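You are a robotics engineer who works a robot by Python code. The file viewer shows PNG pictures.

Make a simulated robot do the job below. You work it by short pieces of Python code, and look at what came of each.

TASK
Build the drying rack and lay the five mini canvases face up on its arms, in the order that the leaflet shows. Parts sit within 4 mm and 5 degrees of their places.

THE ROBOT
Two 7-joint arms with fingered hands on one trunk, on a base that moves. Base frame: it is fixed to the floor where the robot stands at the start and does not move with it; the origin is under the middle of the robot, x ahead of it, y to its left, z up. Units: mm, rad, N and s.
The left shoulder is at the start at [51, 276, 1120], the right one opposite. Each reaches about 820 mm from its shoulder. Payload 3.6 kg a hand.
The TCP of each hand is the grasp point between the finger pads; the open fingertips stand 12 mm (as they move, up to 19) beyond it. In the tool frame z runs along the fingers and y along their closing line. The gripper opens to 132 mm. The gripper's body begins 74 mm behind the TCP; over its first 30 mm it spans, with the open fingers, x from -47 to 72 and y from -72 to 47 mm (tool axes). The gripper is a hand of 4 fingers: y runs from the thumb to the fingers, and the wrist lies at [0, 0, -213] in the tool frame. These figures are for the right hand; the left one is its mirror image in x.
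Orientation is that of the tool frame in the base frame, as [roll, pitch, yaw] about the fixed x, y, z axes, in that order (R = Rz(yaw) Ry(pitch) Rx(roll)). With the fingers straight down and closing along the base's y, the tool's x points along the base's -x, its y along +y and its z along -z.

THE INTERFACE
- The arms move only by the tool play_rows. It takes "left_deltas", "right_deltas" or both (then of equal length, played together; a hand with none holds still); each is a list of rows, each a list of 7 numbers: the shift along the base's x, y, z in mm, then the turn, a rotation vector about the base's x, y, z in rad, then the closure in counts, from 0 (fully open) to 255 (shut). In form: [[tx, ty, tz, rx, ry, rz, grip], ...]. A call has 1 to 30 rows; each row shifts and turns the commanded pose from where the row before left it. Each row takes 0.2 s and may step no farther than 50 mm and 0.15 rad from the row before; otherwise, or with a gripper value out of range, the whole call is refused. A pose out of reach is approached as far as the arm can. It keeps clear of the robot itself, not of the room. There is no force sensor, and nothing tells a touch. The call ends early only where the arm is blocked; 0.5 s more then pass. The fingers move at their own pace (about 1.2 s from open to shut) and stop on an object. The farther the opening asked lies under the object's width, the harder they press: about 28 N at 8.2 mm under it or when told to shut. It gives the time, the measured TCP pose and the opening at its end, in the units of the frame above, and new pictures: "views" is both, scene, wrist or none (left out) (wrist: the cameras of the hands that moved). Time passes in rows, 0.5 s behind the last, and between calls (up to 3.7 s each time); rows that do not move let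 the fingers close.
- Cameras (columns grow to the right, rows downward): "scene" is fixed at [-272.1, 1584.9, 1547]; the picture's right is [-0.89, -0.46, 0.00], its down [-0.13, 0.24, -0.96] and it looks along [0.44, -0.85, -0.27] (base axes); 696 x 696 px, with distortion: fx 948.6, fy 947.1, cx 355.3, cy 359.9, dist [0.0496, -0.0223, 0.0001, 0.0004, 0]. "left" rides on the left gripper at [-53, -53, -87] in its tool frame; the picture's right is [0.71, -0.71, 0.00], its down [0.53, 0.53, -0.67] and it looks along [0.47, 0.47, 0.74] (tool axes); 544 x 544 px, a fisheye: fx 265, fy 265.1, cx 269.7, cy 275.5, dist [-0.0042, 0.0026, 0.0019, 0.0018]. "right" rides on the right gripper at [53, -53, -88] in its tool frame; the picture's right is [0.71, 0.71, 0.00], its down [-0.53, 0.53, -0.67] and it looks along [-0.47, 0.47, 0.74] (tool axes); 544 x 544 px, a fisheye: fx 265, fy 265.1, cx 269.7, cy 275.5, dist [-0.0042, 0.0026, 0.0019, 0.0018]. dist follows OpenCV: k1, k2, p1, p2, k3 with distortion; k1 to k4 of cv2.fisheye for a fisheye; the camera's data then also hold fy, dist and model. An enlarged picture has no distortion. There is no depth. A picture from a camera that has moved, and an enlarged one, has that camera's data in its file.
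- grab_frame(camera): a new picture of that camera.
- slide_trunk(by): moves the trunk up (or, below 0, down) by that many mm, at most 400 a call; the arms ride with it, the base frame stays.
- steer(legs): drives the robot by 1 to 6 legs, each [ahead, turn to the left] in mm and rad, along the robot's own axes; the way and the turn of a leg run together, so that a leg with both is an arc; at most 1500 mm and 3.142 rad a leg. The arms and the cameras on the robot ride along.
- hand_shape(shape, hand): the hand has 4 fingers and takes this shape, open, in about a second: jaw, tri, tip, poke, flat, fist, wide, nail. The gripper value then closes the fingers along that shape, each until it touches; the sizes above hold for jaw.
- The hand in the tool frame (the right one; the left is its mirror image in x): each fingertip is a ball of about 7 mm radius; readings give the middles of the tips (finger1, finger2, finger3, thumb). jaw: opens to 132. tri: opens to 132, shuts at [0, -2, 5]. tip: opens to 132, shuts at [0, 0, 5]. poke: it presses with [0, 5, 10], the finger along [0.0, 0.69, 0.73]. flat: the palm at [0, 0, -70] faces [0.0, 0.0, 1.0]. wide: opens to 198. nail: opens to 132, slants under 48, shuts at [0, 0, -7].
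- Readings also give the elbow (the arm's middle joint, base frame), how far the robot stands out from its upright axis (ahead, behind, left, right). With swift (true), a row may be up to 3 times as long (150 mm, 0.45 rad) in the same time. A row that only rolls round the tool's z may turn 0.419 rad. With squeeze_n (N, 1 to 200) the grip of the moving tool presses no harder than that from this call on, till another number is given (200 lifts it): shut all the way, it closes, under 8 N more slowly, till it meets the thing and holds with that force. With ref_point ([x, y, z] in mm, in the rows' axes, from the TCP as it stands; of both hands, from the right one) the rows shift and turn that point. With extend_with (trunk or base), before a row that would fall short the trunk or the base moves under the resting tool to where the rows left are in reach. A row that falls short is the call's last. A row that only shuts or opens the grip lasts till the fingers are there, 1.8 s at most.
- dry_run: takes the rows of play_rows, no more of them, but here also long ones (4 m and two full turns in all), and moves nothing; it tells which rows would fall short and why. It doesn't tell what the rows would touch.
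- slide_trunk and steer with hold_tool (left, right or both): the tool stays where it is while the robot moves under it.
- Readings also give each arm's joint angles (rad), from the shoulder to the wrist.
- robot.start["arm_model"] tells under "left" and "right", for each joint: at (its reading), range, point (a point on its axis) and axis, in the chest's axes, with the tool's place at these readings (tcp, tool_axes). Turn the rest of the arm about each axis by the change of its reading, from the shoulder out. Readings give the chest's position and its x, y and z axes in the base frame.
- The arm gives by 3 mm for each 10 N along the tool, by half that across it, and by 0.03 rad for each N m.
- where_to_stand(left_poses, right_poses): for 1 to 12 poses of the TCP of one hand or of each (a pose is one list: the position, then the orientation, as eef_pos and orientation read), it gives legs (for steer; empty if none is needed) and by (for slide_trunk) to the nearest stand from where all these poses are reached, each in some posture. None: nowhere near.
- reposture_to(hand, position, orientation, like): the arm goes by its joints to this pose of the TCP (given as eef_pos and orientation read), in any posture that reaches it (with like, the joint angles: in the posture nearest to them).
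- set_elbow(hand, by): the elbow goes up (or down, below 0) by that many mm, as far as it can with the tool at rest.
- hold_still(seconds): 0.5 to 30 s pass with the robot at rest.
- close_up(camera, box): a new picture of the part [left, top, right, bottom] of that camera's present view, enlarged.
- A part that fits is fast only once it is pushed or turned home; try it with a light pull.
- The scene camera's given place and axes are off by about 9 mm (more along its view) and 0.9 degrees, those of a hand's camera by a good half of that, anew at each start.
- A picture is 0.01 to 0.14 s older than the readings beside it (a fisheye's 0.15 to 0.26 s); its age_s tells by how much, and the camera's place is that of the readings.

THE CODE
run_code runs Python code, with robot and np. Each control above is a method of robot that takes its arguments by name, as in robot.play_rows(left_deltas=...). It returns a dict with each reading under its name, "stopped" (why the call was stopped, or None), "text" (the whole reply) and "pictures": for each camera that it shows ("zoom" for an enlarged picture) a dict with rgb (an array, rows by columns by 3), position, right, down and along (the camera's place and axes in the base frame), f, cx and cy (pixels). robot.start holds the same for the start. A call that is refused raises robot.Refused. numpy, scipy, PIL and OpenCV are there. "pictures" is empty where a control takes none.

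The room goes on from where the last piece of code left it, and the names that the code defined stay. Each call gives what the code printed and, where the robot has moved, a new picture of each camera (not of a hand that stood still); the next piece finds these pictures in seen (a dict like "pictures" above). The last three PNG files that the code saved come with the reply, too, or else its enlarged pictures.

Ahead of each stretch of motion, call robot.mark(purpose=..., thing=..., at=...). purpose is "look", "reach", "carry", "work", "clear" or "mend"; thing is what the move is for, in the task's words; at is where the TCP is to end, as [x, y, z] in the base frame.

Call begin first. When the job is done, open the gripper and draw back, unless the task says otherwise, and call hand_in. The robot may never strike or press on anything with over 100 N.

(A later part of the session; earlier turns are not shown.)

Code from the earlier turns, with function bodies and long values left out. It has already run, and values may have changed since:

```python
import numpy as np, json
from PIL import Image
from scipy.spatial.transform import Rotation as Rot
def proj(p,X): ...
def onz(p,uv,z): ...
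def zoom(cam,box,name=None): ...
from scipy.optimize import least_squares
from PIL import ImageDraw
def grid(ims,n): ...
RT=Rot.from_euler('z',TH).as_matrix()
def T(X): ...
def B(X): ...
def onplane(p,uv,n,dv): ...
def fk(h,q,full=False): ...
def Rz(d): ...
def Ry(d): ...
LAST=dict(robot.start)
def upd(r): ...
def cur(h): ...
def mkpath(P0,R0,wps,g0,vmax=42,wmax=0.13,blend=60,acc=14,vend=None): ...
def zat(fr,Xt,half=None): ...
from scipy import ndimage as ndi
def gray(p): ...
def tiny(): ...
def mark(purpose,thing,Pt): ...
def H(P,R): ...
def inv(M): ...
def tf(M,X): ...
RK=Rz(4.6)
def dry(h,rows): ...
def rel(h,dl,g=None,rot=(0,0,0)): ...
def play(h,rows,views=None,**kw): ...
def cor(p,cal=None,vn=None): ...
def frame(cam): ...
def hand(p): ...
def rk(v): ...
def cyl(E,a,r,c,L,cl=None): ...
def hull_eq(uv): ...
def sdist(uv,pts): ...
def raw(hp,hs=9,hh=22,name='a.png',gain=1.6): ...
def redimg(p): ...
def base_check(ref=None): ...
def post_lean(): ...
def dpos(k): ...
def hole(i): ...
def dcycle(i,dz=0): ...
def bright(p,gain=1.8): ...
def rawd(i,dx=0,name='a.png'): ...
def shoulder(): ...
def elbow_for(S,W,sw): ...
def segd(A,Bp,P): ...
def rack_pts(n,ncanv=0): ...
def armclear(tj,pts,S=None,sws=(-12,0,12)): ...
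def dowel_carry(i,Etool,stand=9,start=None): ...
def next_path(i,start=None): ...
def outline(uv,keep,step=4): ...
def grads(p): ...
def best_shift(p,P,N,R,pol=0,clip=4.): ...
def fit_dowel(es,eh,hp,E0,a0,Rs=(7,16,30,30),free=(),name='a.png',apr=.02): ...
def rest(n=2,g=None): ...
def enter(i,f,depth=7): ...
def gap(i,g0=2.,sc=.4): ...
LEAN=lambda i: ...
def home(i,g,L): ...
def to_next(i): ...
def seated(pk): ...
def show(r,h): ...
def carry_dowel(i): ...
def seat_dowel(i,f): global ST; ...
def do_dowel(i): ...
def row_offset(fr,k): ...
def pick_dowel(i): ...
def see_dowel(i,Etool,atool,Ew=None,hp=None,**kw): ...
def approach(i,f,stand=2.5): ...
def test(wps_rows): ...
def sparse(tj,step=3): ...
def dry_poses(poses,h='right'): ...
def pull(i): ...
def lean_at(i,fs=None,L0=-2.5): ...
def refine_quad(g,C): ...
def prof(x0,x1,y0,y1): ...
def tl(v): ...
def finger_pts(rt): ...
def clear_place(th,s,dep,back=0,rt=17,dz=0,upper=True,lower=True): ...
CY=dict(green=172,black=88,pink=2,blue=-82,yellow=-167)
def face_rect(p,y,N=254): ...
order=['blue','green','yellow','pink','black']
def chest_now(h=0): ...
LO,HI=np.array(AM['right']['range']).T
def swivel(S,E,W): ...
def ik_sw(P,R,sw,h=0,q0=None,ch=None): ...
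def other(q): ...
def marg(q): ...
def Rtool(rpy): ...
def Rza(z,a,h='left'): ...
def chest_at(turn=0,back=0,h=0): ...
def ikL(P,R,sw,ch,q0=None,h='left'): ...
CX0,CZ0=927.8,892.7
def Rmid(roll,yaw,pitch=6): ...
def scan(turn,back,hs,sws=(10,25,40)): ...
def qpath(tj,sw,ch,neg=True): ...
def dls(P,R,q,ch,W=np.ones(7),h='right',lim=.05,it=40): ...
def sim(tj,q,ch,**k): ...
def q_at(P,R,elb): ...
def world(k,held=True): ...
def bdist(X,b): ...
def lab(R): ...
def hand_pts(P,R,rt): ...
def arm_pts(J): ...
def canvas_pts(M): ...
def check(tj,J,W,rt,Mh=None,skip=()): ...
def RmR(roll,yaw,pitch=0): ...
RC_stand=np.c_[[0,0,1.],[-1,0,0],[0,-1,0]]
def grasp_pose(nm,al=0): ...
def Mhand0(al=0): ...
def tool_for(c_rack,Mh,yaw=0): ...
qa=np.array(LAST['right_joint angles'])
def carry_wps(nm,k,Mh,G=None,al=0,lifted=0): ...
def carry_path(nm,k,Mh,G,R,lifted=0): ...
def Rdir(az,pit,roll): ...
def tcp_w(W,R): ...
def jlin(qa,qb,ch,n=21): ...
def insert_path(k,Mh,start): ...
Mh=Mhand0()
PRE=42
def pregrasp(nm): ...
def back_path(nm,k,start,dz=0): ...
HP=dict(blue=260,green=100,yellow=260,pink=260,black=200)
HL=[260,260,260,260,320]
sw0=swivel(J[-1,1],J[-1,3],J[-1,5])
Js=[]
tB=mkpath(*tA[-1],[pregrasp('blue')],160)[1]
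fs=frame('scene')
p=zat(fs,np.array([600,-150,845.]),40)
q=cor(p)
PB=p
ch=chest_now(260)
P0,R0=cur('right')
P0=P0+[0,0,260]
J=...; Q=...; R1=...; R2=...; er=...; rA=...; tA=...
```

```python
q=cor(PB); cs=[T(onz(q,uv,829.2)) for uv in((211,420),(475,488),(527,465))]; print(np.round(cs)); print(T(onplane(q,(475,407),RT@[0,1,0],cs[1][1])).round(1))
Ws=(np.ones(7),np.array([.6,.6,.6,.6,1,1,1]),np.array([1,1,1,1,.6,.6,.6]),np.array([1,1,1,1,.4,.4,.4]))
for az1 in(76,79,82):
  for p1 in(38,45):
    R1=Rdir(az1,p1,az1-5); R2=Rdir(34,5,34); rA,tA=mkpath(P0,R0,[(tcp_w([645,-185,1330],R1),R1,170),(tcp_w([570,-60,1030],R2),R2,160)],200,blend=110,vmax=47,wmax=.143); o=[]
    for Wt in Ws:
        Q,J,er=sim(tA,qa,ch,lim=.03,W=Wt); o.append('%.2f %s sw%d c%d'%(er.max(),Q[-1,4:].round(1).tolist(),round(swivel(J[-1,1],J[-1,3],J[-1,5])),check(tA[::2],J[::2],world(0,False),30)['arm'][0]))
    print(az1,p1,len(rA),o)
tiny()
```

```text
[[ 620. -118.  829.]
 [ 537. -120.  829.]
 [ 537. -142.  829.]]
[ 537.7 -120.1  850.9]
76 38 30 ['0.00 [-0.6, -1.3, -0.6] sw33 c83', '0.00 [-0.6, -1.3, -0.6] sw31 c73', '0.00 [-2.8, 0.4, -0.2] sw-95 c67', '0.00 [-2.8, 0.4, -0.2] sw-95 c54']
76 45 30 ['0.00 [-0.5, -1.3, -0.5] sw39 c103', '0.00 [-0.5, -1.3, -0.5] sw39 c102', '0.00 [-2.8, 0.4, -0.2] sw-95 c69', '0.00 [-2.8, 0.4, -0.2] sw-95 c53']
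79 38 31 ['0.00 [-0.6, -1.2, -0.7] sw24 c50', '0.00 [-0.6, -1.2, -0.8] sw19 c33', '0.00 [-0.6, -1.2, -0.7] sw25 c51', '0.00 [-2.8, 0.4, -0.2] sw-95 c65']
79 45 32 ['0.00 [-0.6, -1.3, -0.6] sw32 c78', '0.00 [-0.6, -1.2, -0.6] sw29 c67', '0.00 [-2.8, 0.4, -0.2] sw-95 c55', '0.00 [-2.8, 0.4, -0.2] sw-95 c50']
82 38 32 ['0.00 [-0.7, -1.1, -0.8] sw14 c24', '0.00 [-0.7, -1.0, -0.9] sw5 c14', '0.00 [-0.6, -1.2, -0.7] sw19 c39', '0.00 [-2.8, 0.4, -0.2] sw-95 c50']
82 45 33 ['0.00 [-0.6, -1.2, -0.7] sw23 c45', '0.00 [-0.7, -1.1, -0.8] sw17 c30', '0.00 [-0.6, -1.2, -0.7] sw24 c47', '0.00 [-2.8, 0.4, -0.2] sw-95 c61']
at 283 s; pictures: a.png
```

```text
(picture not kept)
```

```python
_world0=world
def world(k,held=True):
    W=_world0(k,held); W['pegblock']=([578.5,-130.5,840],np.eye(3),[43,13,11.5]); W['shelf']=([920,0,1560],np.eye(3),[125,900,30]); return W
res_=[]; ends=[]
for W,az,pit,roll in (([585,-82,950],0,0,0),([585,-75,980],8,3,8),([590,-70,1010],15,8,15)):
    R=Rdir(az,pit,roll); P=tcp_w(W,R)
    for sw in(-55,-65):
        q,e,_=ikL(P,R,sw,ch,q0=[.4,0,0,1.4,2,.4,1.8],h='right'); ends.append((P,R,other(q),(W,az,pit,roll,sw)))
for W,az,pit,roll in (([640,-200,1400],50,65,50),([630,-150,1330],50,65,50),([630,-100,1280],50,60,50),([630,-100,1220],55,60,55),([620,-70,1200],55,60,55),([620,-70,1260],40,70,40),([630,-60,1300],30,70,30)):
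    R=Rdir(az,pit,roll); P=tcp_w(W,R); rA,tA=mkpath(P0,R0,[(P,R,160)],200,vmax=46,wmax=.14); Q,J,er=sim(tA,qa,ch,lim=.03); cA=check(tA,J,world(0,False),30)
    for Pe,Re,qe,lb in ends:
        tj,Jl,dev,sink,ln=jlin(Q[-1],qe,ch); c=check(tj,Jl,world(0,False),32)
        res_.append((round(dev),round(sink),round(ln),len(rA),c['hand'][:2],c['arm'][:2],cA['hand'][0],cA['arm'][0],(W,az,pit,roll),Q[-1].round(1).tolist(),lb))
res_.sort(key=lambda t:t[0])
for r_ in res_[:16]: print(r_)
```

```text
(223, 0, 661, 16, (48.2, 'blue'), (17.8, 'arm4_1'), 83.9, 76.7, ([630, -100, 1280], 50, 60, 50), [2.0, 1.1, -2.0, 2.0, -1.8, 0.6, 0.7], ([585, -82, 950], 0, 0, 0, -55))
(224, 0, 705, 17, (51.1, 'blue'), (24.5, 'arm4_1'), 84.3, 76.8, ([620, -70, 1200], 55, 60, 55), [1.8, 0.9, -2.1, 2.0, -2.1, 0.5, 0.9], ([585, -82, 950], 0, 0, 0, -55))
(228, 0, 673, 17, (49.5, 'blue'), (19.1, 'arm4_1'), 84.1, 76.7, ([630, -100, 1220], 55, 60, 55), [1.9, 1.0, -2.1, 2.0, -2.0, 0.5, 0.7], ([585, -82, 950], 0, 0, 0, -55))
(231, 0, 645, 16, (53.7, 'blue'), (17.9, 'arm4_1'), 83.9, 76.7, ([630, -100, 1280], 50, 60, 50), [2.0, 1.1, -2.0, 2.0, -1.8, 0.6, 0.7], ([585, -75, 980], 8, 3, 8, -55))
(232, 0, 688, 17, (53.7, 'blue'), (24.0, 'arm4_1'), 84.3, 76.8, ([620, -70, 1200], 55, 60, 55), [1.8, 0.9, -2.1, 2.0, -2.1, 0.5, 0.9], ([585, -75, 980], 8, 3, 8, -55))
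(236, 0, 656, 17, (53.7, 'blue'), (18.2, 'arm4_1'), 84.1, 76.7, ([630, -100, 1220], 55, 60, 55), [1.9, 1.0, -2.1, 2.0, -2.0, 0.5, 0.7], ([585, -75, 980], 8, 3, 8, -55))
(240, 0, 645, 16, (61.5, 'blue'), (17.5, 'arm4_1'), 83.9, 76.7, ([630, -100, 1280], 50, 60, 50), [2.0, 1.1, -2.0, 2.0, -1.8, 0.6, 0.7], ([590, -70, 1010], 15, 8, 15, -55))
(242, 0, 687, 17, (61.5, 'blue'), (24.7, 'arm4_1'), 84.3, 76.8, ([620, -70, 1200], 55, 60, 55), [1.8, 0.9, -2.1, 2.0, -2.1, 0.5, 0.9], ([590, -70, 1010], 15, 8, 15, -55))
(244, 0, 717, 16, (49.8, 'blue'), (22.4, 'arm4_1'), 83.9, 76.7, ([630, -100, 1280], 50, 60, 50), [2.0, 1.1, -2.0, 2.0, -1.8, 0.6, 0.7], ([585, -82, 950], 0, 0, 0, -65))
(245, 0, 655, 17, (61.5, 'blue'), (17.9, 'arm4_1'), 84.1, 76.7, ([630, -100, 1220], 55, 60, 55), [1.9, 1.0, -2.1, 2.0, -2.0, 0.5, 0.7], ([590, -70, 1010], 15, 8, 15, -55))
(246, 0, 759, 17, (52.1, 'blue'), (32.0, 'arm4_1'), 84.3, 76.8, ([620, -70, 1200], 55, 60, 55), [1.8, 0.9, -2.1, 2.0, -2.1, 0.5, 0.9], ([585, -82, 950], 0, 0, 0, -65))
(248, 0, 602, 16, (61.5, 'blue'), (14.0, 'arm4_1'), 83.3, 76.5, ([640, -200, 1400], 50, 65, 50), [2.2, 1.5, -2.0, 2.0, -1.2, 0.9, 0.1], ([590, -70, 1010], 15, 8, 15, -55))
(250, 0, 601, 16, (53.7, 'blue'), (14.0, 'arm4_1'), 83.3, 76.5, ([640, -200, 1400], 50, 65, 50), [2.2, 1.5, -2.0, 2.0, -1.2, 0.9, 0.1], ([585, -75, 980], 8, 3, 8, -55))
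(250, 0, 636, 16, (45.5, 'blue'), (13.4, 'arm4_1'), 83.7, 76.6, ([630, -150, 1330], 50, 65, 50), [2.1, 1.3, -2.0, 2.1, -1.5, 0.7, 0.4], ([585, -82, 950], 0, 0, 0, -55))
(250, 0, 729, 17, (50.6, 'blue'), (22.9, 'arm4_1'), 84.1, 76.7, ([630, -100, 1220], 55, 60, 55), [1.9, 1.0, -2.1, 2.0, -2.0, 0.5, 0.7], ([585, -82, 950], 0, 0, 0, -65))
(252, 0, 733, 13, (51.1, 'blue'), (24.4, 'arm4_1'), 84.7, 76.5, ([620, -70, 1260], 40, 70, 40), [2.0, 1.0, -2.1, 2.0, -1.7, 0.7, 1.1], ([585, -82, 950], 0, 0, 0, -55))
at 283 s; pictures: none, as the robot has not moved
```

```python
def arm4(W,sw,ch,q0):
    c,Rc=ch
    def res(x):
        pts=fk('right',np.r_[x,0,0,0],True)[2]@Rc.T+c; return np.r_[(pts[5]-W)/200,np.radians(swivel(pts[1],pts[3],pts[5])-sw)]
    return least_squares(res,q0[:4]).x
def swing_path(qs,ch,Wm,We,swe,qe,start):
    pts=fk('right',qs,True)[2]@ch[1].T+ch[0]; Ws_=pts[5]; sws=swivel(pts[1],pts[3],pts[5]); q=qs.copy(); o=[]
    for t in np.linspace(0,1,25):
        W=(1-t)**2*Ws_+2*t*(1-t)*np.array(Wm)+t*t*np.array(We); q=np.r_[arm4(W,sws+(swe-sws)*t,ch,q),qs[4:]+(np.array(qe)-qs[4:])*t]
        p_,r_=fk('right',q); o.append((ch[1]@p_+ch[0],ch[1]@r_))
    dP=start[0]-o[0][0]; dR=start[1]@o[0][1].T
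    return [(p_+dP,dR@r_) for p_,r_ in o[1:]]
for swe,qe in((35,[-.6,-1.25,-.55]),(25,[-.6,-1.25,-.55]),(30,[-.4,-1.2,-.6]),(30,[-.7,-1.25,-.4])):
    wp=swing_path(qa,ch,[620,-110,1400],[570,-60,1030],swe,qe,(P0,R0)); rA,tA=mkpath(P0,R0,[(p_,r_,160) for p_,r_ in wp],200,blend=5,vmax=47,wmax=.143); o=[]
    for Wt in Ws:
        Q,J,er=sim(tA,qa,ch,lim=.03,W=Wt); o.append('%.2f %s sw%d c%d'%(er.max(),Q[-1,4:].round(1).tolist(),round(swivel(J[-1,1],J[-1,3],J[-1,5])),check(tA[::2],J[::2],world(0,False),30)['arm'][0]))
    print(swe,qe,len(rA),o,check(tA,None,world(0,False),30))
    print('   ',[(t[0].round().tolist(),round(np.degrees(np.arctan2(t[1][1,2],t[1][0,2]))),round(-np.degrees(np.arcsin(t[1][2,2])))) for t in tA[::4]+tA[-1:]],lab(tA[-1][1])[:,1].round(2))
```

```text
35 [-0.6, -1.25, -0.55] 23 ['0.00 [-0.6, -1.3, -0.5] sw41 c76', '0.00 [-0.7, -1.2, -0.7] sw25 c50', '0.00 [-0.5, -1.4, -0.3] sw56 c76', '0.00 [-2.8, 0.4, -0.1] sw-87 c59'] {'hand': (82.3, 'shelf', 0)}
    [([684.0, -334.0, 1390.0], 17, 87), ([703.0, -251.0, 1349.0], 42, 75), ([696.0, -128.0, 1302.0], 63, 58), ([658.0, 6.0, 1253.0], 79, 35), ([677.0, 99.0, 1130.0], 66, 13), ([731.0, 76.0, 1024.0], 41, 7), ([738.0, 69.0, 1009.0], 37, 5)] [ 0.54 -0.62  0.56]
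25 [-0.6, -1.25, -0.55] 23 ['0.00 [-0.6, -1.3, -0.5] sw26 c53', '0.00 [-0.7, -1.1, -0.8] sw7 c13', '0.00 [-0.5, -1.4, -0.3] sw44 c76', '0.00 [-2.8, 0.4, -0.1] sw-98 c72'] {'hand': (82.3, 'shelf', 0)}
    [([684.0, -333.0, 1390.0], 18, 87), ([703.0, -245.0, 1349.0], 45, 74), ([694.0, -116.0, 1306.0], 66, 55), ([652.0, 21.0, 1265.0], 81, 30), ([684.0, 100.0, 1147.0], 64, 8), ([743.0, 63.0, 1030.0], 37, 5), ([750.0, 52.0, 1013.0], 32, 4)] [ 0.5  -0.74  0.45]
30 [-0.4, -1.2, -0.6] 23 ['0.00 [-0.4, -1.2, -0.5] sw40 c76', '0.00 [-0.4, -1.1, -0.7] sw19 c34', '0.00 [-0.2, -1.3, -0.1] sw62 c76', '0.00 [-2.8, 0.6, -0.4] sw-117 c65'] {'hand': (82.4, 'shelf', 0)}
    [([684.0, -333.0, 1390.0], 19, 87), ([699.0, -246.0, 1349.0], 49, 75), ([685.0, -117.0, 1303.0], 70, 56), ([643.0, 23.0, 1254.0], 83, 31), ([687.0, 93.0, 1111.0], 62, 16), ([742.0, 52.0, 992.0], 34, 15), ([750.0, 41.0, 975.0], 29, 14)] [ 0.53 -0.69  0.49]
30 [-0.7, -1.25, -0.4] 22 ['0.00 [-0.7, -1.2, -0.4] sw29 c68', '0.00 [-0.8, -1.1, -0.6] sw14 c23', '0.00 [-0.6, -1.4, -0.2] sw44 c76', '0.00 [-2.8, 0.3, 0.2] sw-83 c58'] {'hand': (82.3, 'shelf', 0)}
    [([684.0, -333.0, 1390.0], 17, 87), ([705.0, -244.0, 1346.0], 42, 74), ([697.0, -111.0, 1299.0], 64, 55), ([652.0, 30.0, 1249.0], 80, 29), ([686.0, 103.0, 1123.0], 62, 7), ([734.0, 75.0, 1030.0], 40, 1), ([736.0, 72.0, 1026.0], 39, 1)] [ 0.57 -0.71  0.4 ]
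at 283 s; pictures: none, as the robot has not moved
```

```python
mark('clear','arm 10',cur('right')[0]+[0,0,260])
play('right',[rel('right',RK@[1.5,0,0],g=200)],views='none')
fs=frame('scene'); print([np.median(lean_at(i,fs,L0=-1-.3*i)).round(1) for i in range(10)], base_check())
RZ=[zat(fs,rk([-80,0,z]),58) for z in(110,240)]
def lean_tf(deg):
    """rack point -> table, with the posts leaning forward about the block's top"""
    return lambda v: rk(Ry(-deg)@(np.array(v,float)-[0,0,20])+[0,0,20])
ims=[]
for p in RZ:
    q=cor(p); im=bright(p,1.6); d=ImageDraw.Draw(im); f_=lean_tf(.75)
    for l in range(5):
        for sy in(1,-1):
            uv=proj(q,B(cyl(f_([-15,45*sy,75.2+50*l]),(f_([1,0,0])-f_([0,0,0])),6,.4,150))); V=hull_eq(uv)[1]; d.line([tuple(v) for v in np.r_[V,V[:1]]],fill=(0,200,255))
    ims.append(im)
grid(ims,2).save('a.png')
```

```text
t 284.0 P [ 681.8 -338.5 1132.9] w 19.1 elb [ 426. -433. 1227.] 
[np.float64(-0.8), np.float64(-1.2), np.float64(-1.5), np.float64(-2.0), np.float64(-2.3), np.float64(-2.8), np.float64(-3.0), np.float64(-3.7), np.float64(-5.7), np.float64(-4.5)] [-0.58, -0.66, 0.07, 0.37, -0.17]
at 284 s; pictures: scene, right, a.png
```

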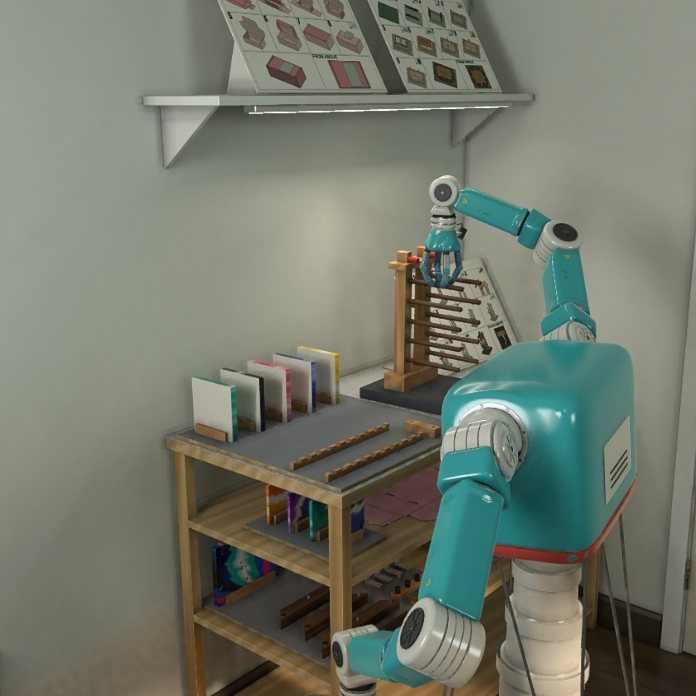

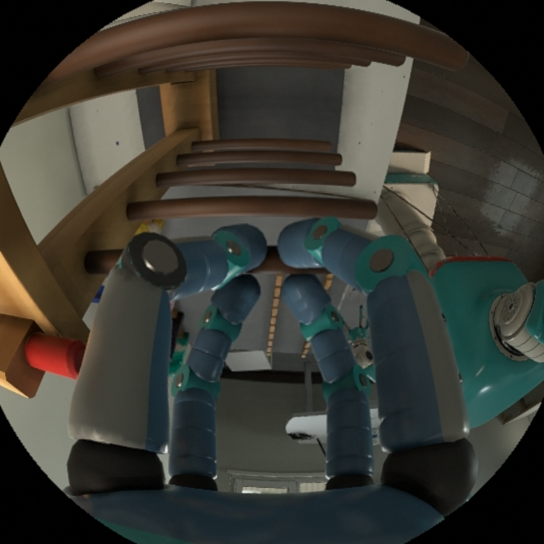

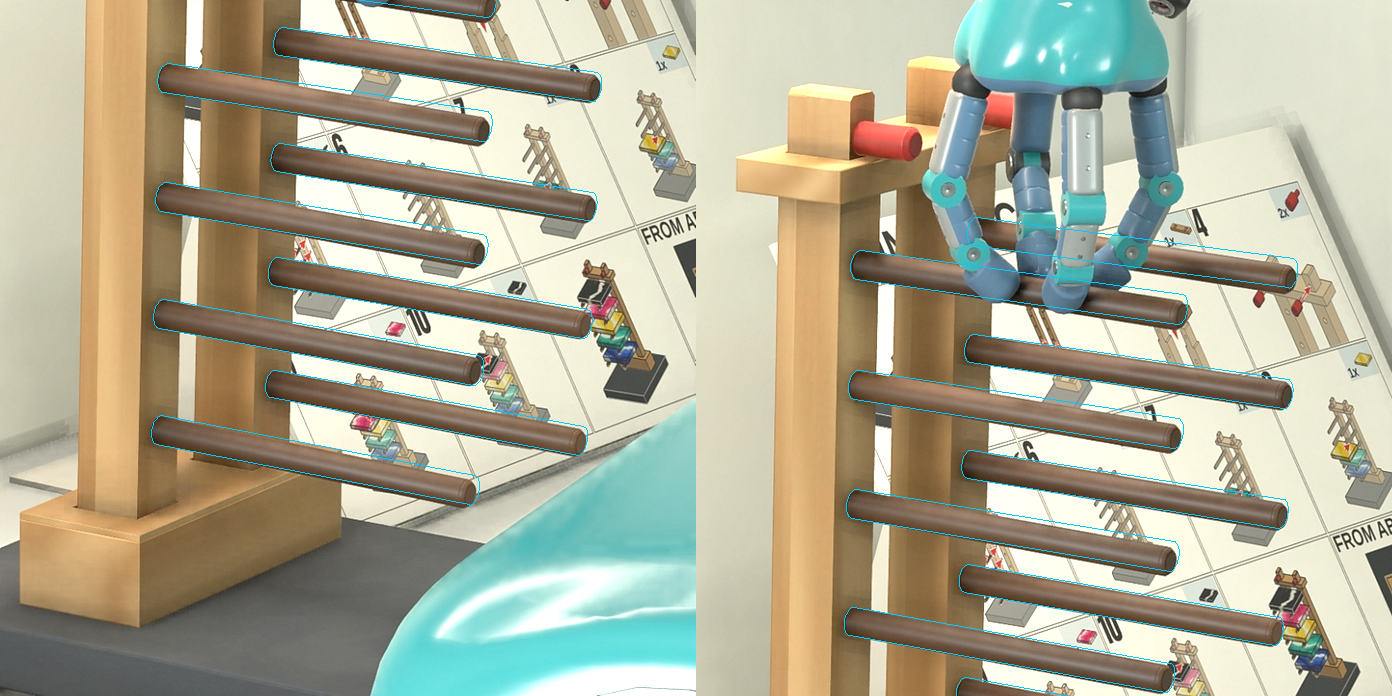

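```python
r=upd(robot.slide_trunk(by=260)); show(r,'right'); print(r['stopped'],LAST['trunk travel left (down, up)'],LAST['chest position'],LAST['chest axes'],shoulder().round(),LAST['right_joint angles'])
ch=chest_now(); P0,R0=cur('right'); qa=np.array(LAST['right_joint angles'])
wp=swing_path(qa,ch,[620,-110,1400],[570,-60,1030],35,[-.6,-1.25,-.55],(P0,R0)); rA,tA=mkpath(P0,R0,[(p_,r_,160) for p_,r_ in wp],200,blend=5,vmax=47,wmax=.143)
rA=[r_[:6]+[int(g)] for r_,g in zip(rA,np.linspace(200,160,len(rA)))]
Q,J,er=sim(tA,qa,ch,lim=.03); c=check(tA,J,world(0,False),30); print(er.max().round(3),Q[-1].round(2),c,J[-1,3].round())
if not r['stopped'] and c['arm'][0]>30 and c['hand'][0]>30 and Q[-1,5]<-.8 and dry('right',rA):
    mark('reach','blue canvas',grasp_pose('blue')[0]); r=play('right',rA,views='none'); print(LAST['right_joint angles'])
```

```text
t 287.9 P [ 681.4 -337.3 1392.2] w 27.4 elb [ 439. -428. 1463.] 
None [-560.0, 116.0] [172.1, -1.4, 1280.8] [[1.0, 0.0, -0.0041], [0.0, 1.0, -0.0001], [0.0041, 0.0001, 1.0]] [ 267. -225. 1303.] [2.107, 1.475, -1.571, 1.257, -1.196, 2.016, 1.182]
0.0 [ 1.5   0.52 -2.27  1.71 -0.51 -1.34 -0.39] {'hand': (82.5, 'shelf', 0), 'arm': (75.7, 'shelf', 0)} [ 579. -213. 1274.]
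23 rows; every row is in reach
  t 293.1 P [ 745.3   62.2 1020.7] w 46.3 elb [ 573. -233. 1262.] 
[1.435, 0.567, -2.185, 1.698, -0.565, -1.297, -0.463]
at 293 s; pictures: scene, right, left
```

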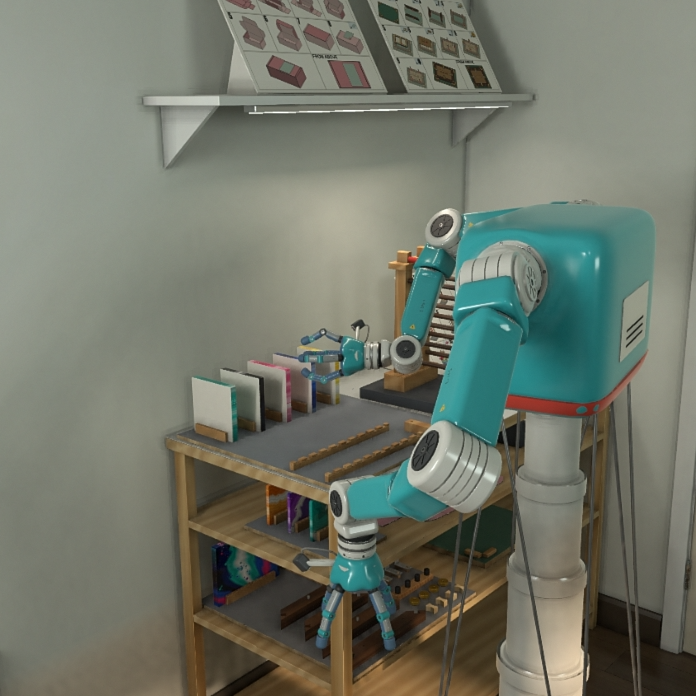

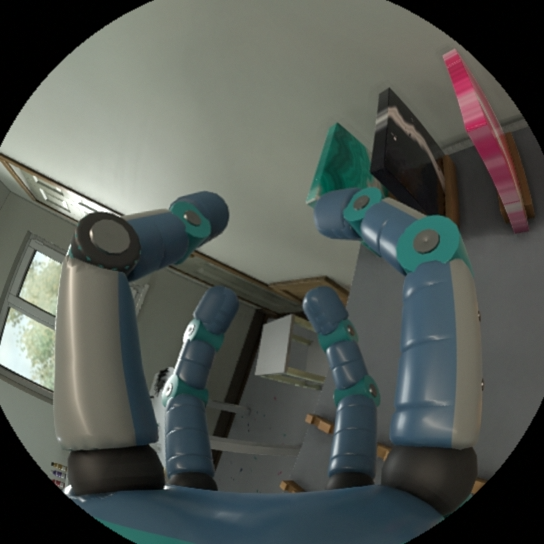

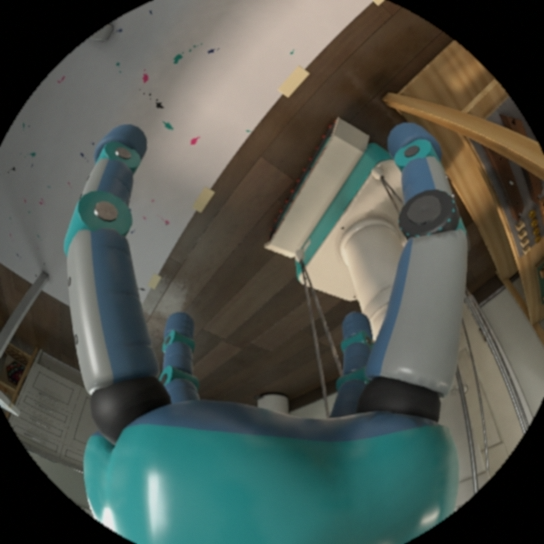

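```python
C260=chest_now()
CHT=[(1022.8,17.1,5.54),(1097.3,11.6,2.87),(1280.8,-2.3,.235)]
def chest_h(h):
    z=1022.8+h; zs,xs,ps=np.array(CHT).T; x=np.interp(z,zs,xs); p=np.interp(z,zs,ps); bx,by,hd=LAST['robot x, y, heading']
    return T([bx+x,by-1.5,z]),RT.T@Ry(-p)
print(chest_h(258)[0],C260[0],np.abs(chest_h(258)[1]-C260[1]).max(),robot.start['chest axes'])
def carry_wps(nm,k,Mh,G=None,al=0,lifted=0):
    G=grasp_pose(nm,al)[0] if G is None else G; zc=88+50*k+(10 if k<4 else 7); pre=tool_for([-116,152,zc],Mh,yaw=6); y=G[1]
    w1=G+[-4,0,38]; w2=np.array([G[0]-(70 if lifted else 100),y,max(1035,G[2])]); ym=max((y-110)/2,-120)
    w3=np.array([690,ym,max(1030,pre[0][2]-30)]); w4=tool_for([-122,190,zc+(26 if k<2 else 0)],Mh,yaw=22)
    o=[(w1,RmR(0,0,al)),(w2,RmR(15 if lifted else 0,-5 if lifted else 0,al)),(w3,RmR(65,-30,al)),w4,pre]
    return o[1:] if lifted else o
def insert_path(k,Mh,start): return mkpath(*start,[tool_for([-102,75,(97 if k<4 else 94)+50*k],Mh),tool_for([-91,10,93+50*k],Mh),tool_for([-88,10,87+50*k],Mh)],255,vmax=20)
q=np.array(LAST['right_joint angles']); Pn,Rn=cur('right'); ch=C260; Js=[]
for sw in np.linspace(38,-60,15):
    q,e,pts=ikL(Pn,Rn,sw,ch,q0=q,h='right'); q=other(q); Js.append(pts)
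    if len(Js)%3==0: print(round(sw),q.round(2),pts[3].round())
print(check([(Pn,Rn)]*15,Js,world(0,False),30))
tB=mkpath(Pn,Rn,[pregrasp('blue')],160)[1]; Q,J,er=sim(tB,q,ch,lim=.03); q=Q[-1]; print('B',len(tB),Q[:,4:].round(2).tolist(),check(tB,J,world(0,False),32))
HP=dict(blue=258,green=70,yellow=230,pink=230,black=160); HL=[258,230,230,230,310]
def full(q,k0=0):
  for k,nm in list(enumerate(order))[k0:]:
    G,Rg=grasp_pose(nm); t0=[(G+[-x,0,0],Rg) for x in(PRE,20,0)]; Q0,J0,e0=sim(t0,q,chest_h(HP[nm]),lim=.03); ch=chest_h(HL[k]); lf=HL[k]-HP[nm]
    t1=carry_path(nm,k,Mh,G+[0,0,lf],Rg,lf)[1]; t2=insert_path(k,Mh,t1[-1])[1]
    Q,J,er=sim(t1+t2,Q0[-1],ch,lim=.03); q=Q[-1]; Q=np.r_[Q0,Q]; J=np.r_[J0,J]; mg=np.minimum(Q-LO,HI-Q)
    print(nm,len(t1),'err',er.max().round(3),e0.max().round(3),'margins',mg.min(0).round(2),'pick',Q[2,3:].round(2),'end',q[3:].round(2),'sw',[round(swivel(j[1],j[3],j[5])) for j in J[::6]])
    print('   ',check(t0+t1+t2,J,world(k),16),check(t1[(0 if lf else 3):]+t2[:-3],None,world(k),16,Mh)['canvas'])
    if k<4:
        st=(rk([-87,75.5,88+50*k]),t2[-1][1]); n2=order[k+1]; rb,tb=back_path(n2,k,st,HL[k]-HP[n2]); Q,J,er=sim([st]+tb,q,ch,lim=.03); q=Q[-1]
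        print('    back',len(rb),er.max().round(3),np.minimum(Q-LO,HI-Q).min(0).round(2),check(tb[2:],J[3:],world(k+1,False),30))
full(q)
```

```text
[ 168.06   37.05 1280.8 ] [ 166.75   37.89 1284.1 ] 0.0080015122425512 [[0.9987, 0.0, -0.0501], [0.0, 1.0, 0.0], [0.0501, 0.0, 0.9987]]
24 [ 1.23  0.67 -1.9   1.69 -0.69 -1.15 -0.66] [ 563. -277. 1219.]
3 [ 0.96  0.71 -1.54  1.7  -0.79 -0.96 -0.91] [ 532. -315. 1159.]
-18 [ 0.69  0.65 -1.17  1.69 -0.83 -0.74 -1.18] [ 487. -328. 1098.]
-39 [ 0.47  0.51 -0.85  1.69 -0.79 -0.53 -1.51] [ 434. -315. 1044.]
-60 [ 0.3   0.31 -0.57  1.68 -0.54 -0.35 -2.04] [ 382. -278. 1005.]
{'hand': (109.6, 'pink', 14), 'arm': (33.5, 'arm4_1', 5)}
B 10 [[-0.56, -0.33, -2.03], [-0.62, -0.28, -2.01], [-0.72, -0.19, -1.98], [-0.81, -0.07, -1.96], [-0.87, 0.05, -1.98], [-0.88, 0.15, -2.04], [-0.81, 0.23, -2.13], [-0.56, 0.26, -2.34], [-0.47, 0.29, -2.4], [-0.44, 0.3, -2.42]] {'hand': (26.7, 'rail2', 9), 'arm': (18.8, 'rail2', 9)}
blue 25 err 0.283 0.0 margins [1.1  0.03 1.88 0.55 0.98 0.15 0.03] pick [ 0.87 -0.37  0.36 -2.51] end [ 0.79 -1.67 -1.71 -2.11] sw [-130, -121, -117, -115, -111, -106, -99]
    {'hand': (4.5, 'arm0_1', 36), 'arm': (13.8, 'rail2', 2)} (7.2, 'arm0_1', 27)
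    back 23 0.0 [1.52 0.03 2.27 0.82 1.12 0.2  0.85] {'hand': (56.1, 'in_blue', 0), 'arm': (51.5, 'rail2', 0)}
green 21 err 0.0 0.0 margins [1.4  0.03 2.04 0.58 1.07 0.1  0.39] pick [ 0.69 -1.43 -0.85 -0.8 ] end [ 1.17 -1.61 -1.77 -2.44] sw [-89, -87, -95, -101, -99, -93]
    {'hand': (4.5, 'arm1_1', 32), 'arm': (13.7, 'rail2', 2)} (7.2, 'arm1_1', 26)
    back 23 0.0 [1.25 0.25 2.31 0.93 1.18 0.15 0.54] {'hand': (26.6, 'yellow', 20), 'arm': (14.9, 'pegblock', 20)}
yellow 25 err 0.0 0.0 margins [1.23 0.22 1.9  0.49 1.14 0.03 0.27] pick [ 1.16 -1.54 -0.45 -0.43] end [ 1.33 -1.56 -1.83 -2.61] sw [-66, -65, -65, -71, -86, -90, -85]
    {'hand': (4.5, 'arm2_1', 36), 'arm': (14.9, 'pegblock', 0)} (7.2, 'arm2_1', 27)
    back 23 0.0 [1.4  0.29 2.03 1.   1.22 0.08 0.36] {'hand': (26.6, 'pink', 20), 'arm': (18.8, 'rail2', 20)}
pink 25 err 0.0 0.0 margins [1.43 0.24 1.94 0.71 1.1  0.03 0.1 ] pick [ 0.78 -1.49 -0.77 -0.37] end [ 1.45 -1.59 -1.83 -2.77] sw [-68, -75, -81, -81, -84, -88, -85]
    {'hand': (4.5, 'arm3_1', 36), 'arm': (13.7, 'rail2', 2)} (7.2, 'arm3_1', 27)
    back 23 0.0 [1.51 0.27 2.04 0.95 1.18 0.08 0.2 ] {'hand': (26.6, 'black', 20), 'arm': (86.1, 'rail2', 20)}
black 21 err 0.0 0.0 margins [1.46 0.19 1.98 0.75 1.12 0.04 0.23] pick [ 0.8  -1.36 -0.84 -0.62] end [ 1.37 -1.58 -1.82 -2.67] sw [-74, -78, -87, -92, -91, -87]
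    {'hand': (4.5, 'arm4_1', 32), 'arm': (13.7, 'rail2', 2)} (5.3, 'arm4_1', 26)
at 293 s; pictures: none, as the robot has not moved
```

```python
q0=np.array(LAST['right_joint angles']); ch=C260
for back in(0,25):
    Pg,Rg=pregrasp('blue'); Pg=Pg-[back,0,0]
    rB,tB=mkpath(Pn,Rn,[(Pg+[-15,10,25],Rz(3)@Rg),(Pg,Rg)],160,blend=20,acc=12,vend=9); Q,J,er=sim(tB,q0,ch,lim=.03); sw0=swivel(J[-1,1],J[-1,3],J[-1,5]); print('B',len(tB),er.max().round(3),Q[-1].round(2),round(sw0),J[-1,3].round(),check(tB,J,world(0,False),32))
    q=Q[-1]; Js=[]
    for sw in np.linspace(sw0,-60,15):
        q,e,pts=ikL(Pg,Rg,sw,ch,q0=q,h='right'); q=other(q); Js.append(pts)
        if len(Js)%3==0: print(round(sw),q.round(2),pts[3].round())
    print(check([(Pg,Rg)]*15,Js,world(0,False),30), armclear([(Pg,Rg)],rack_pts(10),sws=range(-60,40,5)))
full(q)
```

```text
B 11 0.0 [ 1.    0.46 -1.91  1.09 -0.45 -1.36  0.11] 26 [ 530. -245. 1131.] {'hand': (26.7, 'rail2', 10), 'arm': (18.7, 'rail2', 10)}
13 [ 0.9   0.49 -1.7   1.1  -0.6  -1.3   0.01] [ 516. -261. 1112.]
-5 [ 0.74  0.49 -1.39  1.1  -0.83 -1.19 -0.14] [ 489. -276. 1082.]
-23 [ 0.59  0.43 -1.09  1.09 -1.04 -1.04 -0.25] [ 458. -277. 1052.]
-42 [ 0.47  0.34 -0.8   1.09 -1.26 -0.88 -0.34] [ 426. -266. 1027.]
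-60 [ 0.38  0.21 -0.52  1.08 -1.5  -0.71 -0.38] [ 396. -243. 1008.]
{'hand': (26.6, 'blue', 14), 'arm': (18.7, 'rail2', 14)} (75, 0, 20, [520.0, -245.0, 1127.0])
B 11 0.0 [ 0.99  0.49 -1.91  1.21 -0.46 -1.45  0.08] 24 [ 529. -255. 1132.] {'hand': (27.1, 'rail2', 10), 'arm': (19.5, 'rail1', 10)}
12 [ 0.88  0.52 -1.71  1.21 -0.61 -1.39 -0.03] [ 513. -273. 1111.]
-6 [ 0.71  0.52 -1.41  1.21 -0.83 -1.26 -0.18] [ 483. -289. 1079.]
-24 [ 0.55  0.47 -1.11  1.21 -1.03 -1.11 -0.3 ] [ 448. -292. 1047.]
-42 [ 0.41  0.37 -0.82  1.2  -1.24 -0.93 -0.39] [ 411. -280. 1020.]
-60 [ 0.31  0.23 -0.56  1.2  -1.46 -0.75 -0.44] [ 378. -256. 1000.]
{'hand': (27.1, 'rail2', 14), 'arm': (19.4, 'rail1', 0)} (68, 0, 20, [520.0, -255.0, 1129.0])
blue 25 err 0.0 0.0 margins [1.34 0.21 1.88 0.67 1.32 0.03 0.64] pick [ 0.86 -1.51 -0.71 -0.25] end [ 0.79 -1.43 -1.82 -2.11] sw [-58, -65, -70, -74, -87, -91, -84]
    {'hand': (4.5, 'arm0_1', 36), 'arm': (13.7, 'rail2', 2)} (7.2, 'arm0_1', 27)
    back 23 0.0 [1.57 0.12 2.13 0.82 1.34 0.09 0.85] {'hand': (56.1, 'in_blue', 0), 'arm': (51.5, 'rail2', 0)}
green 21 err 0.0 0.0 margins [1.44 0.08 1.96 0.58 1.17 0.03 0.37] pick [ 0.69 -1.29 -0.91 -0.79] end [ 1.17 -1.53 -1.83 -2.44] sw [-79, -80, -87, -92, -93, -87]
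    {'hand': (4.5, 'arm1_1', 32), 'arm': (13.7, 'rail1', 0)} (7.2, 'arm1_1', 26)
    back 23 0.0 [1.26 0.31 2.24 0.93 1.27 0.08 0.53] {'hand': (26.6, 'yellow', 20), 'arm': (14.9, 'pegblock', 20)}
yellow 25 err 0.0 0.0 margins [1.24 0.22 1.86 0.49 1.14 0.03 0.27] pick [ 1.16 -1.48 -0.5  -0.42] end [ 1.33 -1.56 -1.83 -2.61] sw [-61, -60, -61, -67, -86, -90, -85]
    {'hand': (4.5, 'arm2_1', 36), 'arm': (14.9, 'pegblock', 0)} (7.2, 'arm2_1', 27)
    back 23 0.0 [1.4  0.29 2.03 1.   1.22 0.08 0.36] {'hand': (26.6, 'pink', 20), 'arm': (18.8, 'rail2', 20)}
pink 25 err 0.0 0.0 margins [1.43 0.24 1.94 0.71 1.1  0.03 0.1 ] pick [ 0.78 -1.49 -0.77 -0.37] end [ 1.45 -1.59 -1.83 -2.77] sw [-68, -75, -81, -81, -84, -88, -85]
    {'hand': (4.5, 'arm3_1', 36), 'arm': (13.7, 'rail2', 2)} (7.2, 'arm3_1', 27)
    back 23 0.0 [1.51 0.27 2.04 0.95 1.18 0.08 0.2 ] {'hand': (26.6, 'black', 20), 'arm': (86.1, 'rail2', 20)}
black 21 err 0.0 0.0 margins [1.46 0.19 1.98 0.75 1.12 0.04 0.23] pick [ 0.8  -1.36 -0.84 -0.62] end [ 1.37 -1.58 -1.82 -2.67] sw [-74, -78, -87, -92, -91, -87]
    {'hand': (4.5, 'arm4_1', 32), 'arm': (13.7, 'rail2', 2)} (5.3, 'arm4_1', 26)
at 293 s; pictures: none, as the robot has not moved
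```

```python
Pg,Rg=pregrasp('blue')
rB,tB=mkpath(*cur('right'),[(Pg+[-15,10,25],Rz(3)@Rg),(Pg,Rg)],160,blend=20,acc=12,vend=9)
if dry('right',rB):
    mark('reach','blue canvas',grasp_pose('blue')[0]); r=play('right',rB,views='none'); print(LAST['right_joint angles'])
    if not r.get('bad'):
        r=upd(robot.set_elbow(hand='right',by=float(1010-T(LAST['right_elbow'])[2]))); show(r,'right'); print(LAST['right_joint angles'],swivel(shoulder(),T(LAST['right_elbow']),cur('right')[0]-213*cur('right')[1][:,2]))
```

```text
11 rows; every row is in reach
  t 295.6 P [826.2 -82.8 907.3] w 46.4 elb [ 532. -248. 1131.] 
[1.004, 0.475, -1.904, 1.119, -0.452, -1.372, 0.099]
  t 297.6 P [825.6 -80.9 907.3] w 46.4 elb [ 414. -261. 1018.] 
[0.426, 0.302, -0.702, 1.11, -1.325, -0.827, -0.386] -49.698129998166586
at 298 s; pictures: scene, right
```

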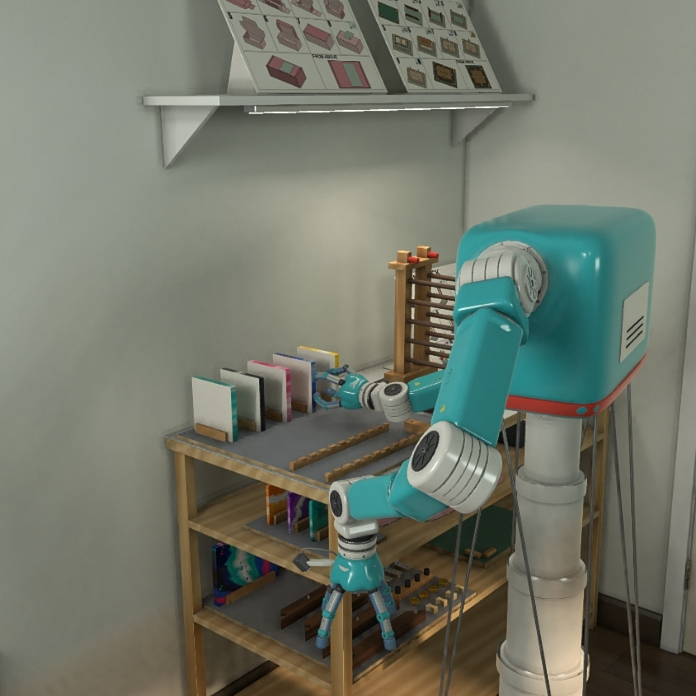

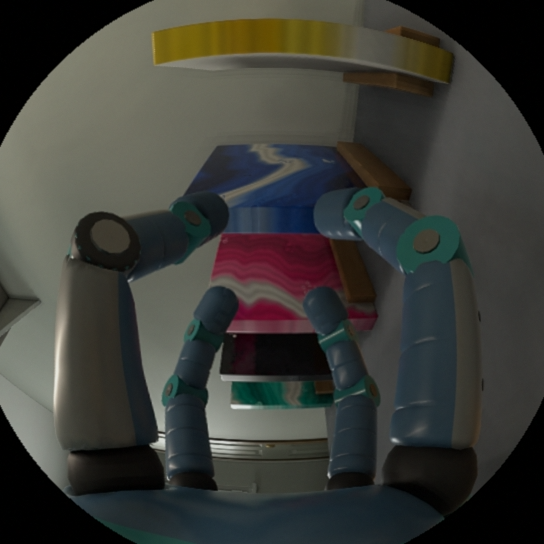

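```python
HC=np.array([63.5,63.5,7.2])
def box_edges(M,h,C):
    """visible edges of a box: (A,B,silhouette?)"""
    c=tf(inv(M),C); vis={(j,s):s*c[j]>h[j] for j in range(3) for s in(1,-1)}; o=[]
    for j in range(3):
        a,b=[x for x in range(3) if x!=j]
        for sa in(1,-1):
            for sb in(1,-1):
                n=vis[a,sa]+0+vis[b,sb]
                if n: A=np.zeros(3); A[a]=sa*h[a]; A[b]=sb*h[b]; Bp=A.copy(); A[j]=-h[j]; Bp[j]=h[j]; o.append((j,a,sa,b,sb,n==1))
    return o
def edge_pts(e,h,t):
    j,a,sa,b,sb,_=e; X=np.zeros((len(t),3)); X[:,a]=sa*h[a]; X[:,b]=sb*h[b]; X[:,j]=t*h[j]; return X
def real_fingers(Hh):
    t=np.array(LAST['right_fingertips']); Pn=[];Rr=[]
    for v in t:
        rt=np.hypot(*v[:2]); d=v[:2]/rt; k=rt-12.4; chain=[(rt,4,9.5),(27+.9*k,-7-.1*k,9.5),(40+.5*k,-32,11),(36,-73,11)]
        for (r0,z0,a0),(r1,z1,a1) in zip(chain[:-1],chain[1:]):
            for s in np.linspace(0,1,8): r_=r0+(r1-r0)*s; Pn.append([*(d*r_),z0+(z1-z0)*s]); Rr.append(a0+(a1-a0)*s)
    return tf(Hh,np.array(Pn)),np.array(Rr)
def unhidden(X,C,sph,boxes,mg=2.):
    ok=np.ones(len(X),bool); D=X-C; L_=np.linalg.norm(D,axis=1); U=D/L_[:,None]
    if sph is not None:
        S,Rr=sph; t=np.clip((S-C)@U.T,0,L_[None]); d=np.linalg.norm(S[:,None]-C-t[...,None]*U[None],axis=2); ok&=(d>Rr[:,None]+mg).all(0)
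    for c,R,h in boxes:
        o=(C-np.array(c))@R; u=U@R+1e-12; hh=np.array(h)+mg*.7; t0=np.minimum((-hh-o)/u,(hh-o)/u).max(1); t1=np.maximum((-hh-o)/u,(hh-o)/u).min(1)
        ok&=~((t0<t1)&(t0<L_-2.5)&(t1>0))
    return ok
def lg(p):
    if 'lg' not in p: p['lg']=np.log(gray(p)+10)*45
    return p['lg']
def search(p,uv,d,sr,minc=1.0,pol=0):
    g=lg(p); N=g.shape[0]; s=np.arange(-sr,sr+.01,.5); nn=np.c_[-d[:,1],d[:,0]]
    pts=uv[:,None,None]+s[None,:,None,None]*nn[:,None,None]+np.arange(-3,4)[None,None,:,None]*d[:,None,None]
    ins=(pts.min((1,2,3))>1)&(pts.max((1,2,3))<N-2)
    pr=np.stack([ndi.map_coordinates(g[...,c],[pts[...,1],pts[...,0]],order=1,mode='nearest').mean(2) for c in range(3)],2)
    m=np.linalg.norm(np.gradient(pr,.5,axis=1),axis=2); i=(m*np.exp(-.35*(s/sr)**2))[:,1:-1].argmax(1)+1; k=np.arange(len(uv)); a,b,c=m[k,i-1],m[k,i],m[k,i+1]
    ok=ins&(b>minc)&(b>=a)&(b>=c); o=np.clip(.5*(a-c)/(a-2*b+c-1e-9),-1,1)
    return uv+(s[i]+o*.5)[:,None]*nn,ok
def dM(x): return H(x[:3],Rot.from_rotvec(np.radians(x[3:6])).as_matrix())
def fitmodel(views,model,x0,prior,srs=(10,5,3),name='a.png',cols=2,verbose=True):
    """views: dicts with p,sph,boxes,w,k; model(x,vi,C,sel)-> list of (points,tangents,weight) in the table frame as view vi sees them"""
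    x=np.array(x0,float); prior=np.array(prior,float); qs=[cor(v['p']) for v in views]; Cs=[T(q['position']) for q in qs]
    def pj(q,X,Tn):
        a=proj(q,B(X)); b=proj(q,B(X+Tn*.2))-a; return a,b/np.linalg.norm(b,axis=1)[:,None]
    for sr in srs:
        obs=[]; xs=x.copy()
        for vi,(v,q,C) in enumerate(zip(views,qs,Cs)):
            X,Tn,w,tag=model(x,vi,C,xs); front=(B(X)-q['position'])@q['along']>15
            a,d=pj(q,X,Tn); pt,ok=search(v['p'],np.clip(a,-50,900),d,max(sr*v.get('k',1),2.5)); sph,bx=v.get('sph'),v.get('boxes',[])
            vis=front&unhidden(X,C,sph,bx(x) if callable(bx) else bx); obs.append((pt,ok&vis,vis,tag))
        def res(y,split=False):
            r_=[]
            for vi,(v,q,C,(pt,ok,_,_)) in enumerate(zip(views,qs,Cs,obs)):
                X,Tn,w,_=model(y,vi,C,xs); a,d=pj(q,X[ok],Tn[ok]); e=((pt[ok]-a)*np.c_[-d[:,1],d[:,0]]).sum(1); r_.append(e if split else e*w[ok]*v.get('w',1))
            return r_ if split else np.concatenate(r_)
        def full(y):
            e=res(y); return np.r_[np.sign(e)*np.sqrt(np.log1p((e/cs)**2))*cs,(y-x0)/prior]
        cs=max(sr/5,.8); s=least_squares(full,x,x_scale=prior); x=s.x
    ims=[]; rs=res(x,True); info=[]
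    for vi,(v,q,C,(pt,ok,vis,tag)) in enumerate(zip(views,qs,Cs,obs)):
        im=bright(v['p'],v.get('gain',2.0)); d=ImageDraw.Draw(im); a=proj(q,B(model(x,vi,C,xs)[0]))
        for u in a[vis&(np.abs(a).max(1)<2000)]: d.ellipse([u[0]-2,u[1]-2,u[0]+2,u[1]+2],outline=(255,255,0))
        for u,e in zip(pt[ok],rs[vi]): d.ellipse([u[0]-.6,u[1]-.6,u[0]+.6,u[1]+.6],fill=(0,255,0) if abs(e)<1.5 else (255,0,0))
        ims.append(im.resize((600,600),Image.BICUBIC)); info.append('%d/%d %.2f'%((np.abs(rs[vi])<1.5).sum(),vis.sum(),np.median(np.abs(rs[vi])) if len(rs[vi]) else 9))
    if name: grid(ims,min(cols,len(ims))).save(name)
    sd=np.sqrt(np.diag(np.linalg.inv(s.jac.T@s.jac)))
    if verbose: print('  fit',info)
    return x,sd,dict(ims=ims,obs=obs,rs=rs)
def box_model(M,Ms,h,C,n=22,inner=.5,tag='c'):
    X=[];Tn=[];w=[];tg=[]
    for e in box_edges(Ms,h,C):
        t=np.linspace(-.93,.93,n) if h[e[0]]>20 else np.linspace(-.55,.55,4); X.append(tf(M,edge_pts(e,h,t))); Tn.append(np.tile(M[:3,e[0]],(len(t),1))); w+=[1 if e[5] else inner]*len(t); tg+=[(tag,)+e[:5]]*len(t)
    return np.concatenate(X),np.concatenate(Tn),np.array(w),tg
def see_standing(nm,scene=True):
    M0=H([CX0,CY[nm],CZ0],RC_stand); fr=frame('right'); Hh=hand(fr); ph=zoom('right',[160,100,380,320]); ph['M']=fr['M']; sph=real_fingers(Hh)
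    W=world(order.index(nm)); bx=[W[k] for k in W if k in order or k.startswith('hold_')]
    views=[dict(p=ph,sph=sph,boxes=bx,k=1.2)]
    if scene: views.append(dict(p=zat(frame('scene'),M0[:3,3],50),sph=hand_pts(Hh[:3,3],Hh[:3,:3],32),boxes=bx,gain=1.3))
    def model(x,vi,C,xs):
        sh=H(x[7:10]*(vi==0),np.eye(3)); h=HC+[0,0,x[6]]; return box_model(sh@M0@dM(x),sh@M0@dM(xs),h,C)
    x,sd,o=fitmodel(views,model,np.zeros(10),[.5,2.5,2.5,.6,.6,.3,.4,1.5,1.5,1.5])
    M=H(x[7:10],np.eye(3))@M0@dM(x); print('  canvas dx',x[:6].round(2),'half thickness',(HC[2]+x[6]).round(2),'hand-view shift',x[7:].round(1),'sd',sd[:7].round(2))
    return inv(Hh)@M,Hh,x
Mt,Hh,x=see_standing('blue'); print(lab(np.eye(3)).T@Mt[:3,3], lab(np.eye(3)).T@Mh[:3,3], np.degrees(Rot.from_matrix(Mt[:3,:3]@Mh[:3,:3].T).as_rotvec())@lab(np.eye(3)))
```

```text
fit ['40/45 0.24', '85/96 0.30']
  canvas dx [ 0.21 -1.08 -0.36  0.15 -0.01 -0.07] half thickness 7.29 hand-view shift [-0.8 -0.5 -0.3] sd [0.28 0.68 0.7  0.13 0.13 0.11 0.1 ]
[-14.43   0.39 101.89] [-15.  -0.  58.] [0.08 0.13 0.26]
at 298 s; pictures: a.png
```

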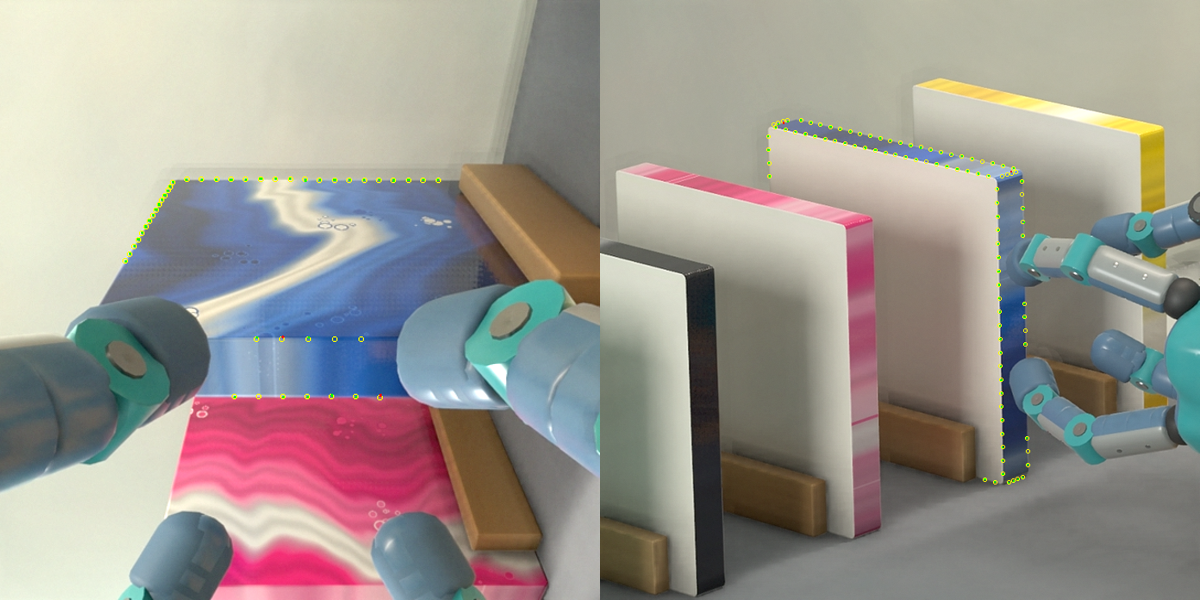

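```python
HC[2]=7.3; LB=lab(np.eye(3))
def grip_canvas(nm,Mt,Hh):
    d=Hh[:3,:3]@(Mt[:3,3]-Mh[:3,3]); P,R=cur('right'); mark('reach',nm+' canvas',P+d)
    side=d*[0,1,1]; rows,tj=mkpath(P,R,[(P+side+[d[0]*.35,0,0],R),(P+d,R)],160,vmax=14,acc=8,vend=5,blend=6)
    r=play('right',rows+[rel('right',[0,0,0],g=255)],views='none'); t=np.array(LAST['right_fingertips']); print('  tips',t.round(1).tolist())
    return np.hypot(t[:,0],t[:,1])
def see_held(M0,k=None,scene=True,prior=(3,3,3,2,2,2),srs=(14,6,3),extra=(),name='a.png'):
    """the held canvas in the tool frame, from the hand camera (and the scene camera)"""
    fr=frame('right'); Hh=hand(fr); ph=zoom('right',[105,70,435,400]); ph['M']=fr['M']; sph=real_fingers(Hh); Mw=Hh@M0
    bx=list(extra); views=[dict(p=ph,sph=sph,boxes=bx,k=.8)]
    if scene: views.append(dict(p=zat(frame('scene'),Mw[:3,3],50),sph=hand_pts(Hh[:3,3],Hh[:3,:3],16),boxes=bx,gain=1.3))
    def model(x,vi,C,xs):
        sh=H(x[6:9]*(vi==1),np.eye(3)); return box_model(sh@Mw@dM(x),sh@Mw@dM(xs),HC,C,n=30)
    x,sd,o=fitmodel(views,model,np.zeros(9),list(prior)+[1.2]*3,srs=srs,name=name)
    M=M0@dM(x); E=inv(Mh)@M; print('  in hand vs plan (canvas axes): shift',E[:3,3].round(1),'turn',np.degrees(Rot.from_matrix(E[:3,:3]).as_rotvec()).round(2),'scene shift',x[6:].round(1),'sd',sd[:6].round(2))
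    return M,Hh
rr=grip_canvas('blue',Mt,Hh); print(rr)
W=world(0); M1,Hh=see_held(Mh,extra=[W[k] for k in W if k in order or k.startswith('hold_')])
```

```text
t 300.7 P [869.9 -81.7 908.7] w 21.4 elb [ 449. -241. 1042.] 
  tips [[14.5, -0.1, 3.8], [-0.5, 12.5, 3.0], [-12.7, -0.4, 3.5], [-0.3, -13.6, 2.9]]
[14.5  12.51 12.71 13.6 ]
  fit ['49/54 0.09', '56/114 0.36']
  in hand vs plan (canvas axes): shift [-0.2  0.4 -1.6] turn [-1.25 -0.43  0.6 ] scene shift [-0.6 -0.2  0.4] sd [0.32 0.67 0.42 0.23 0.16 0.13]
at 301 s; pictures: scene, right, a.png
```

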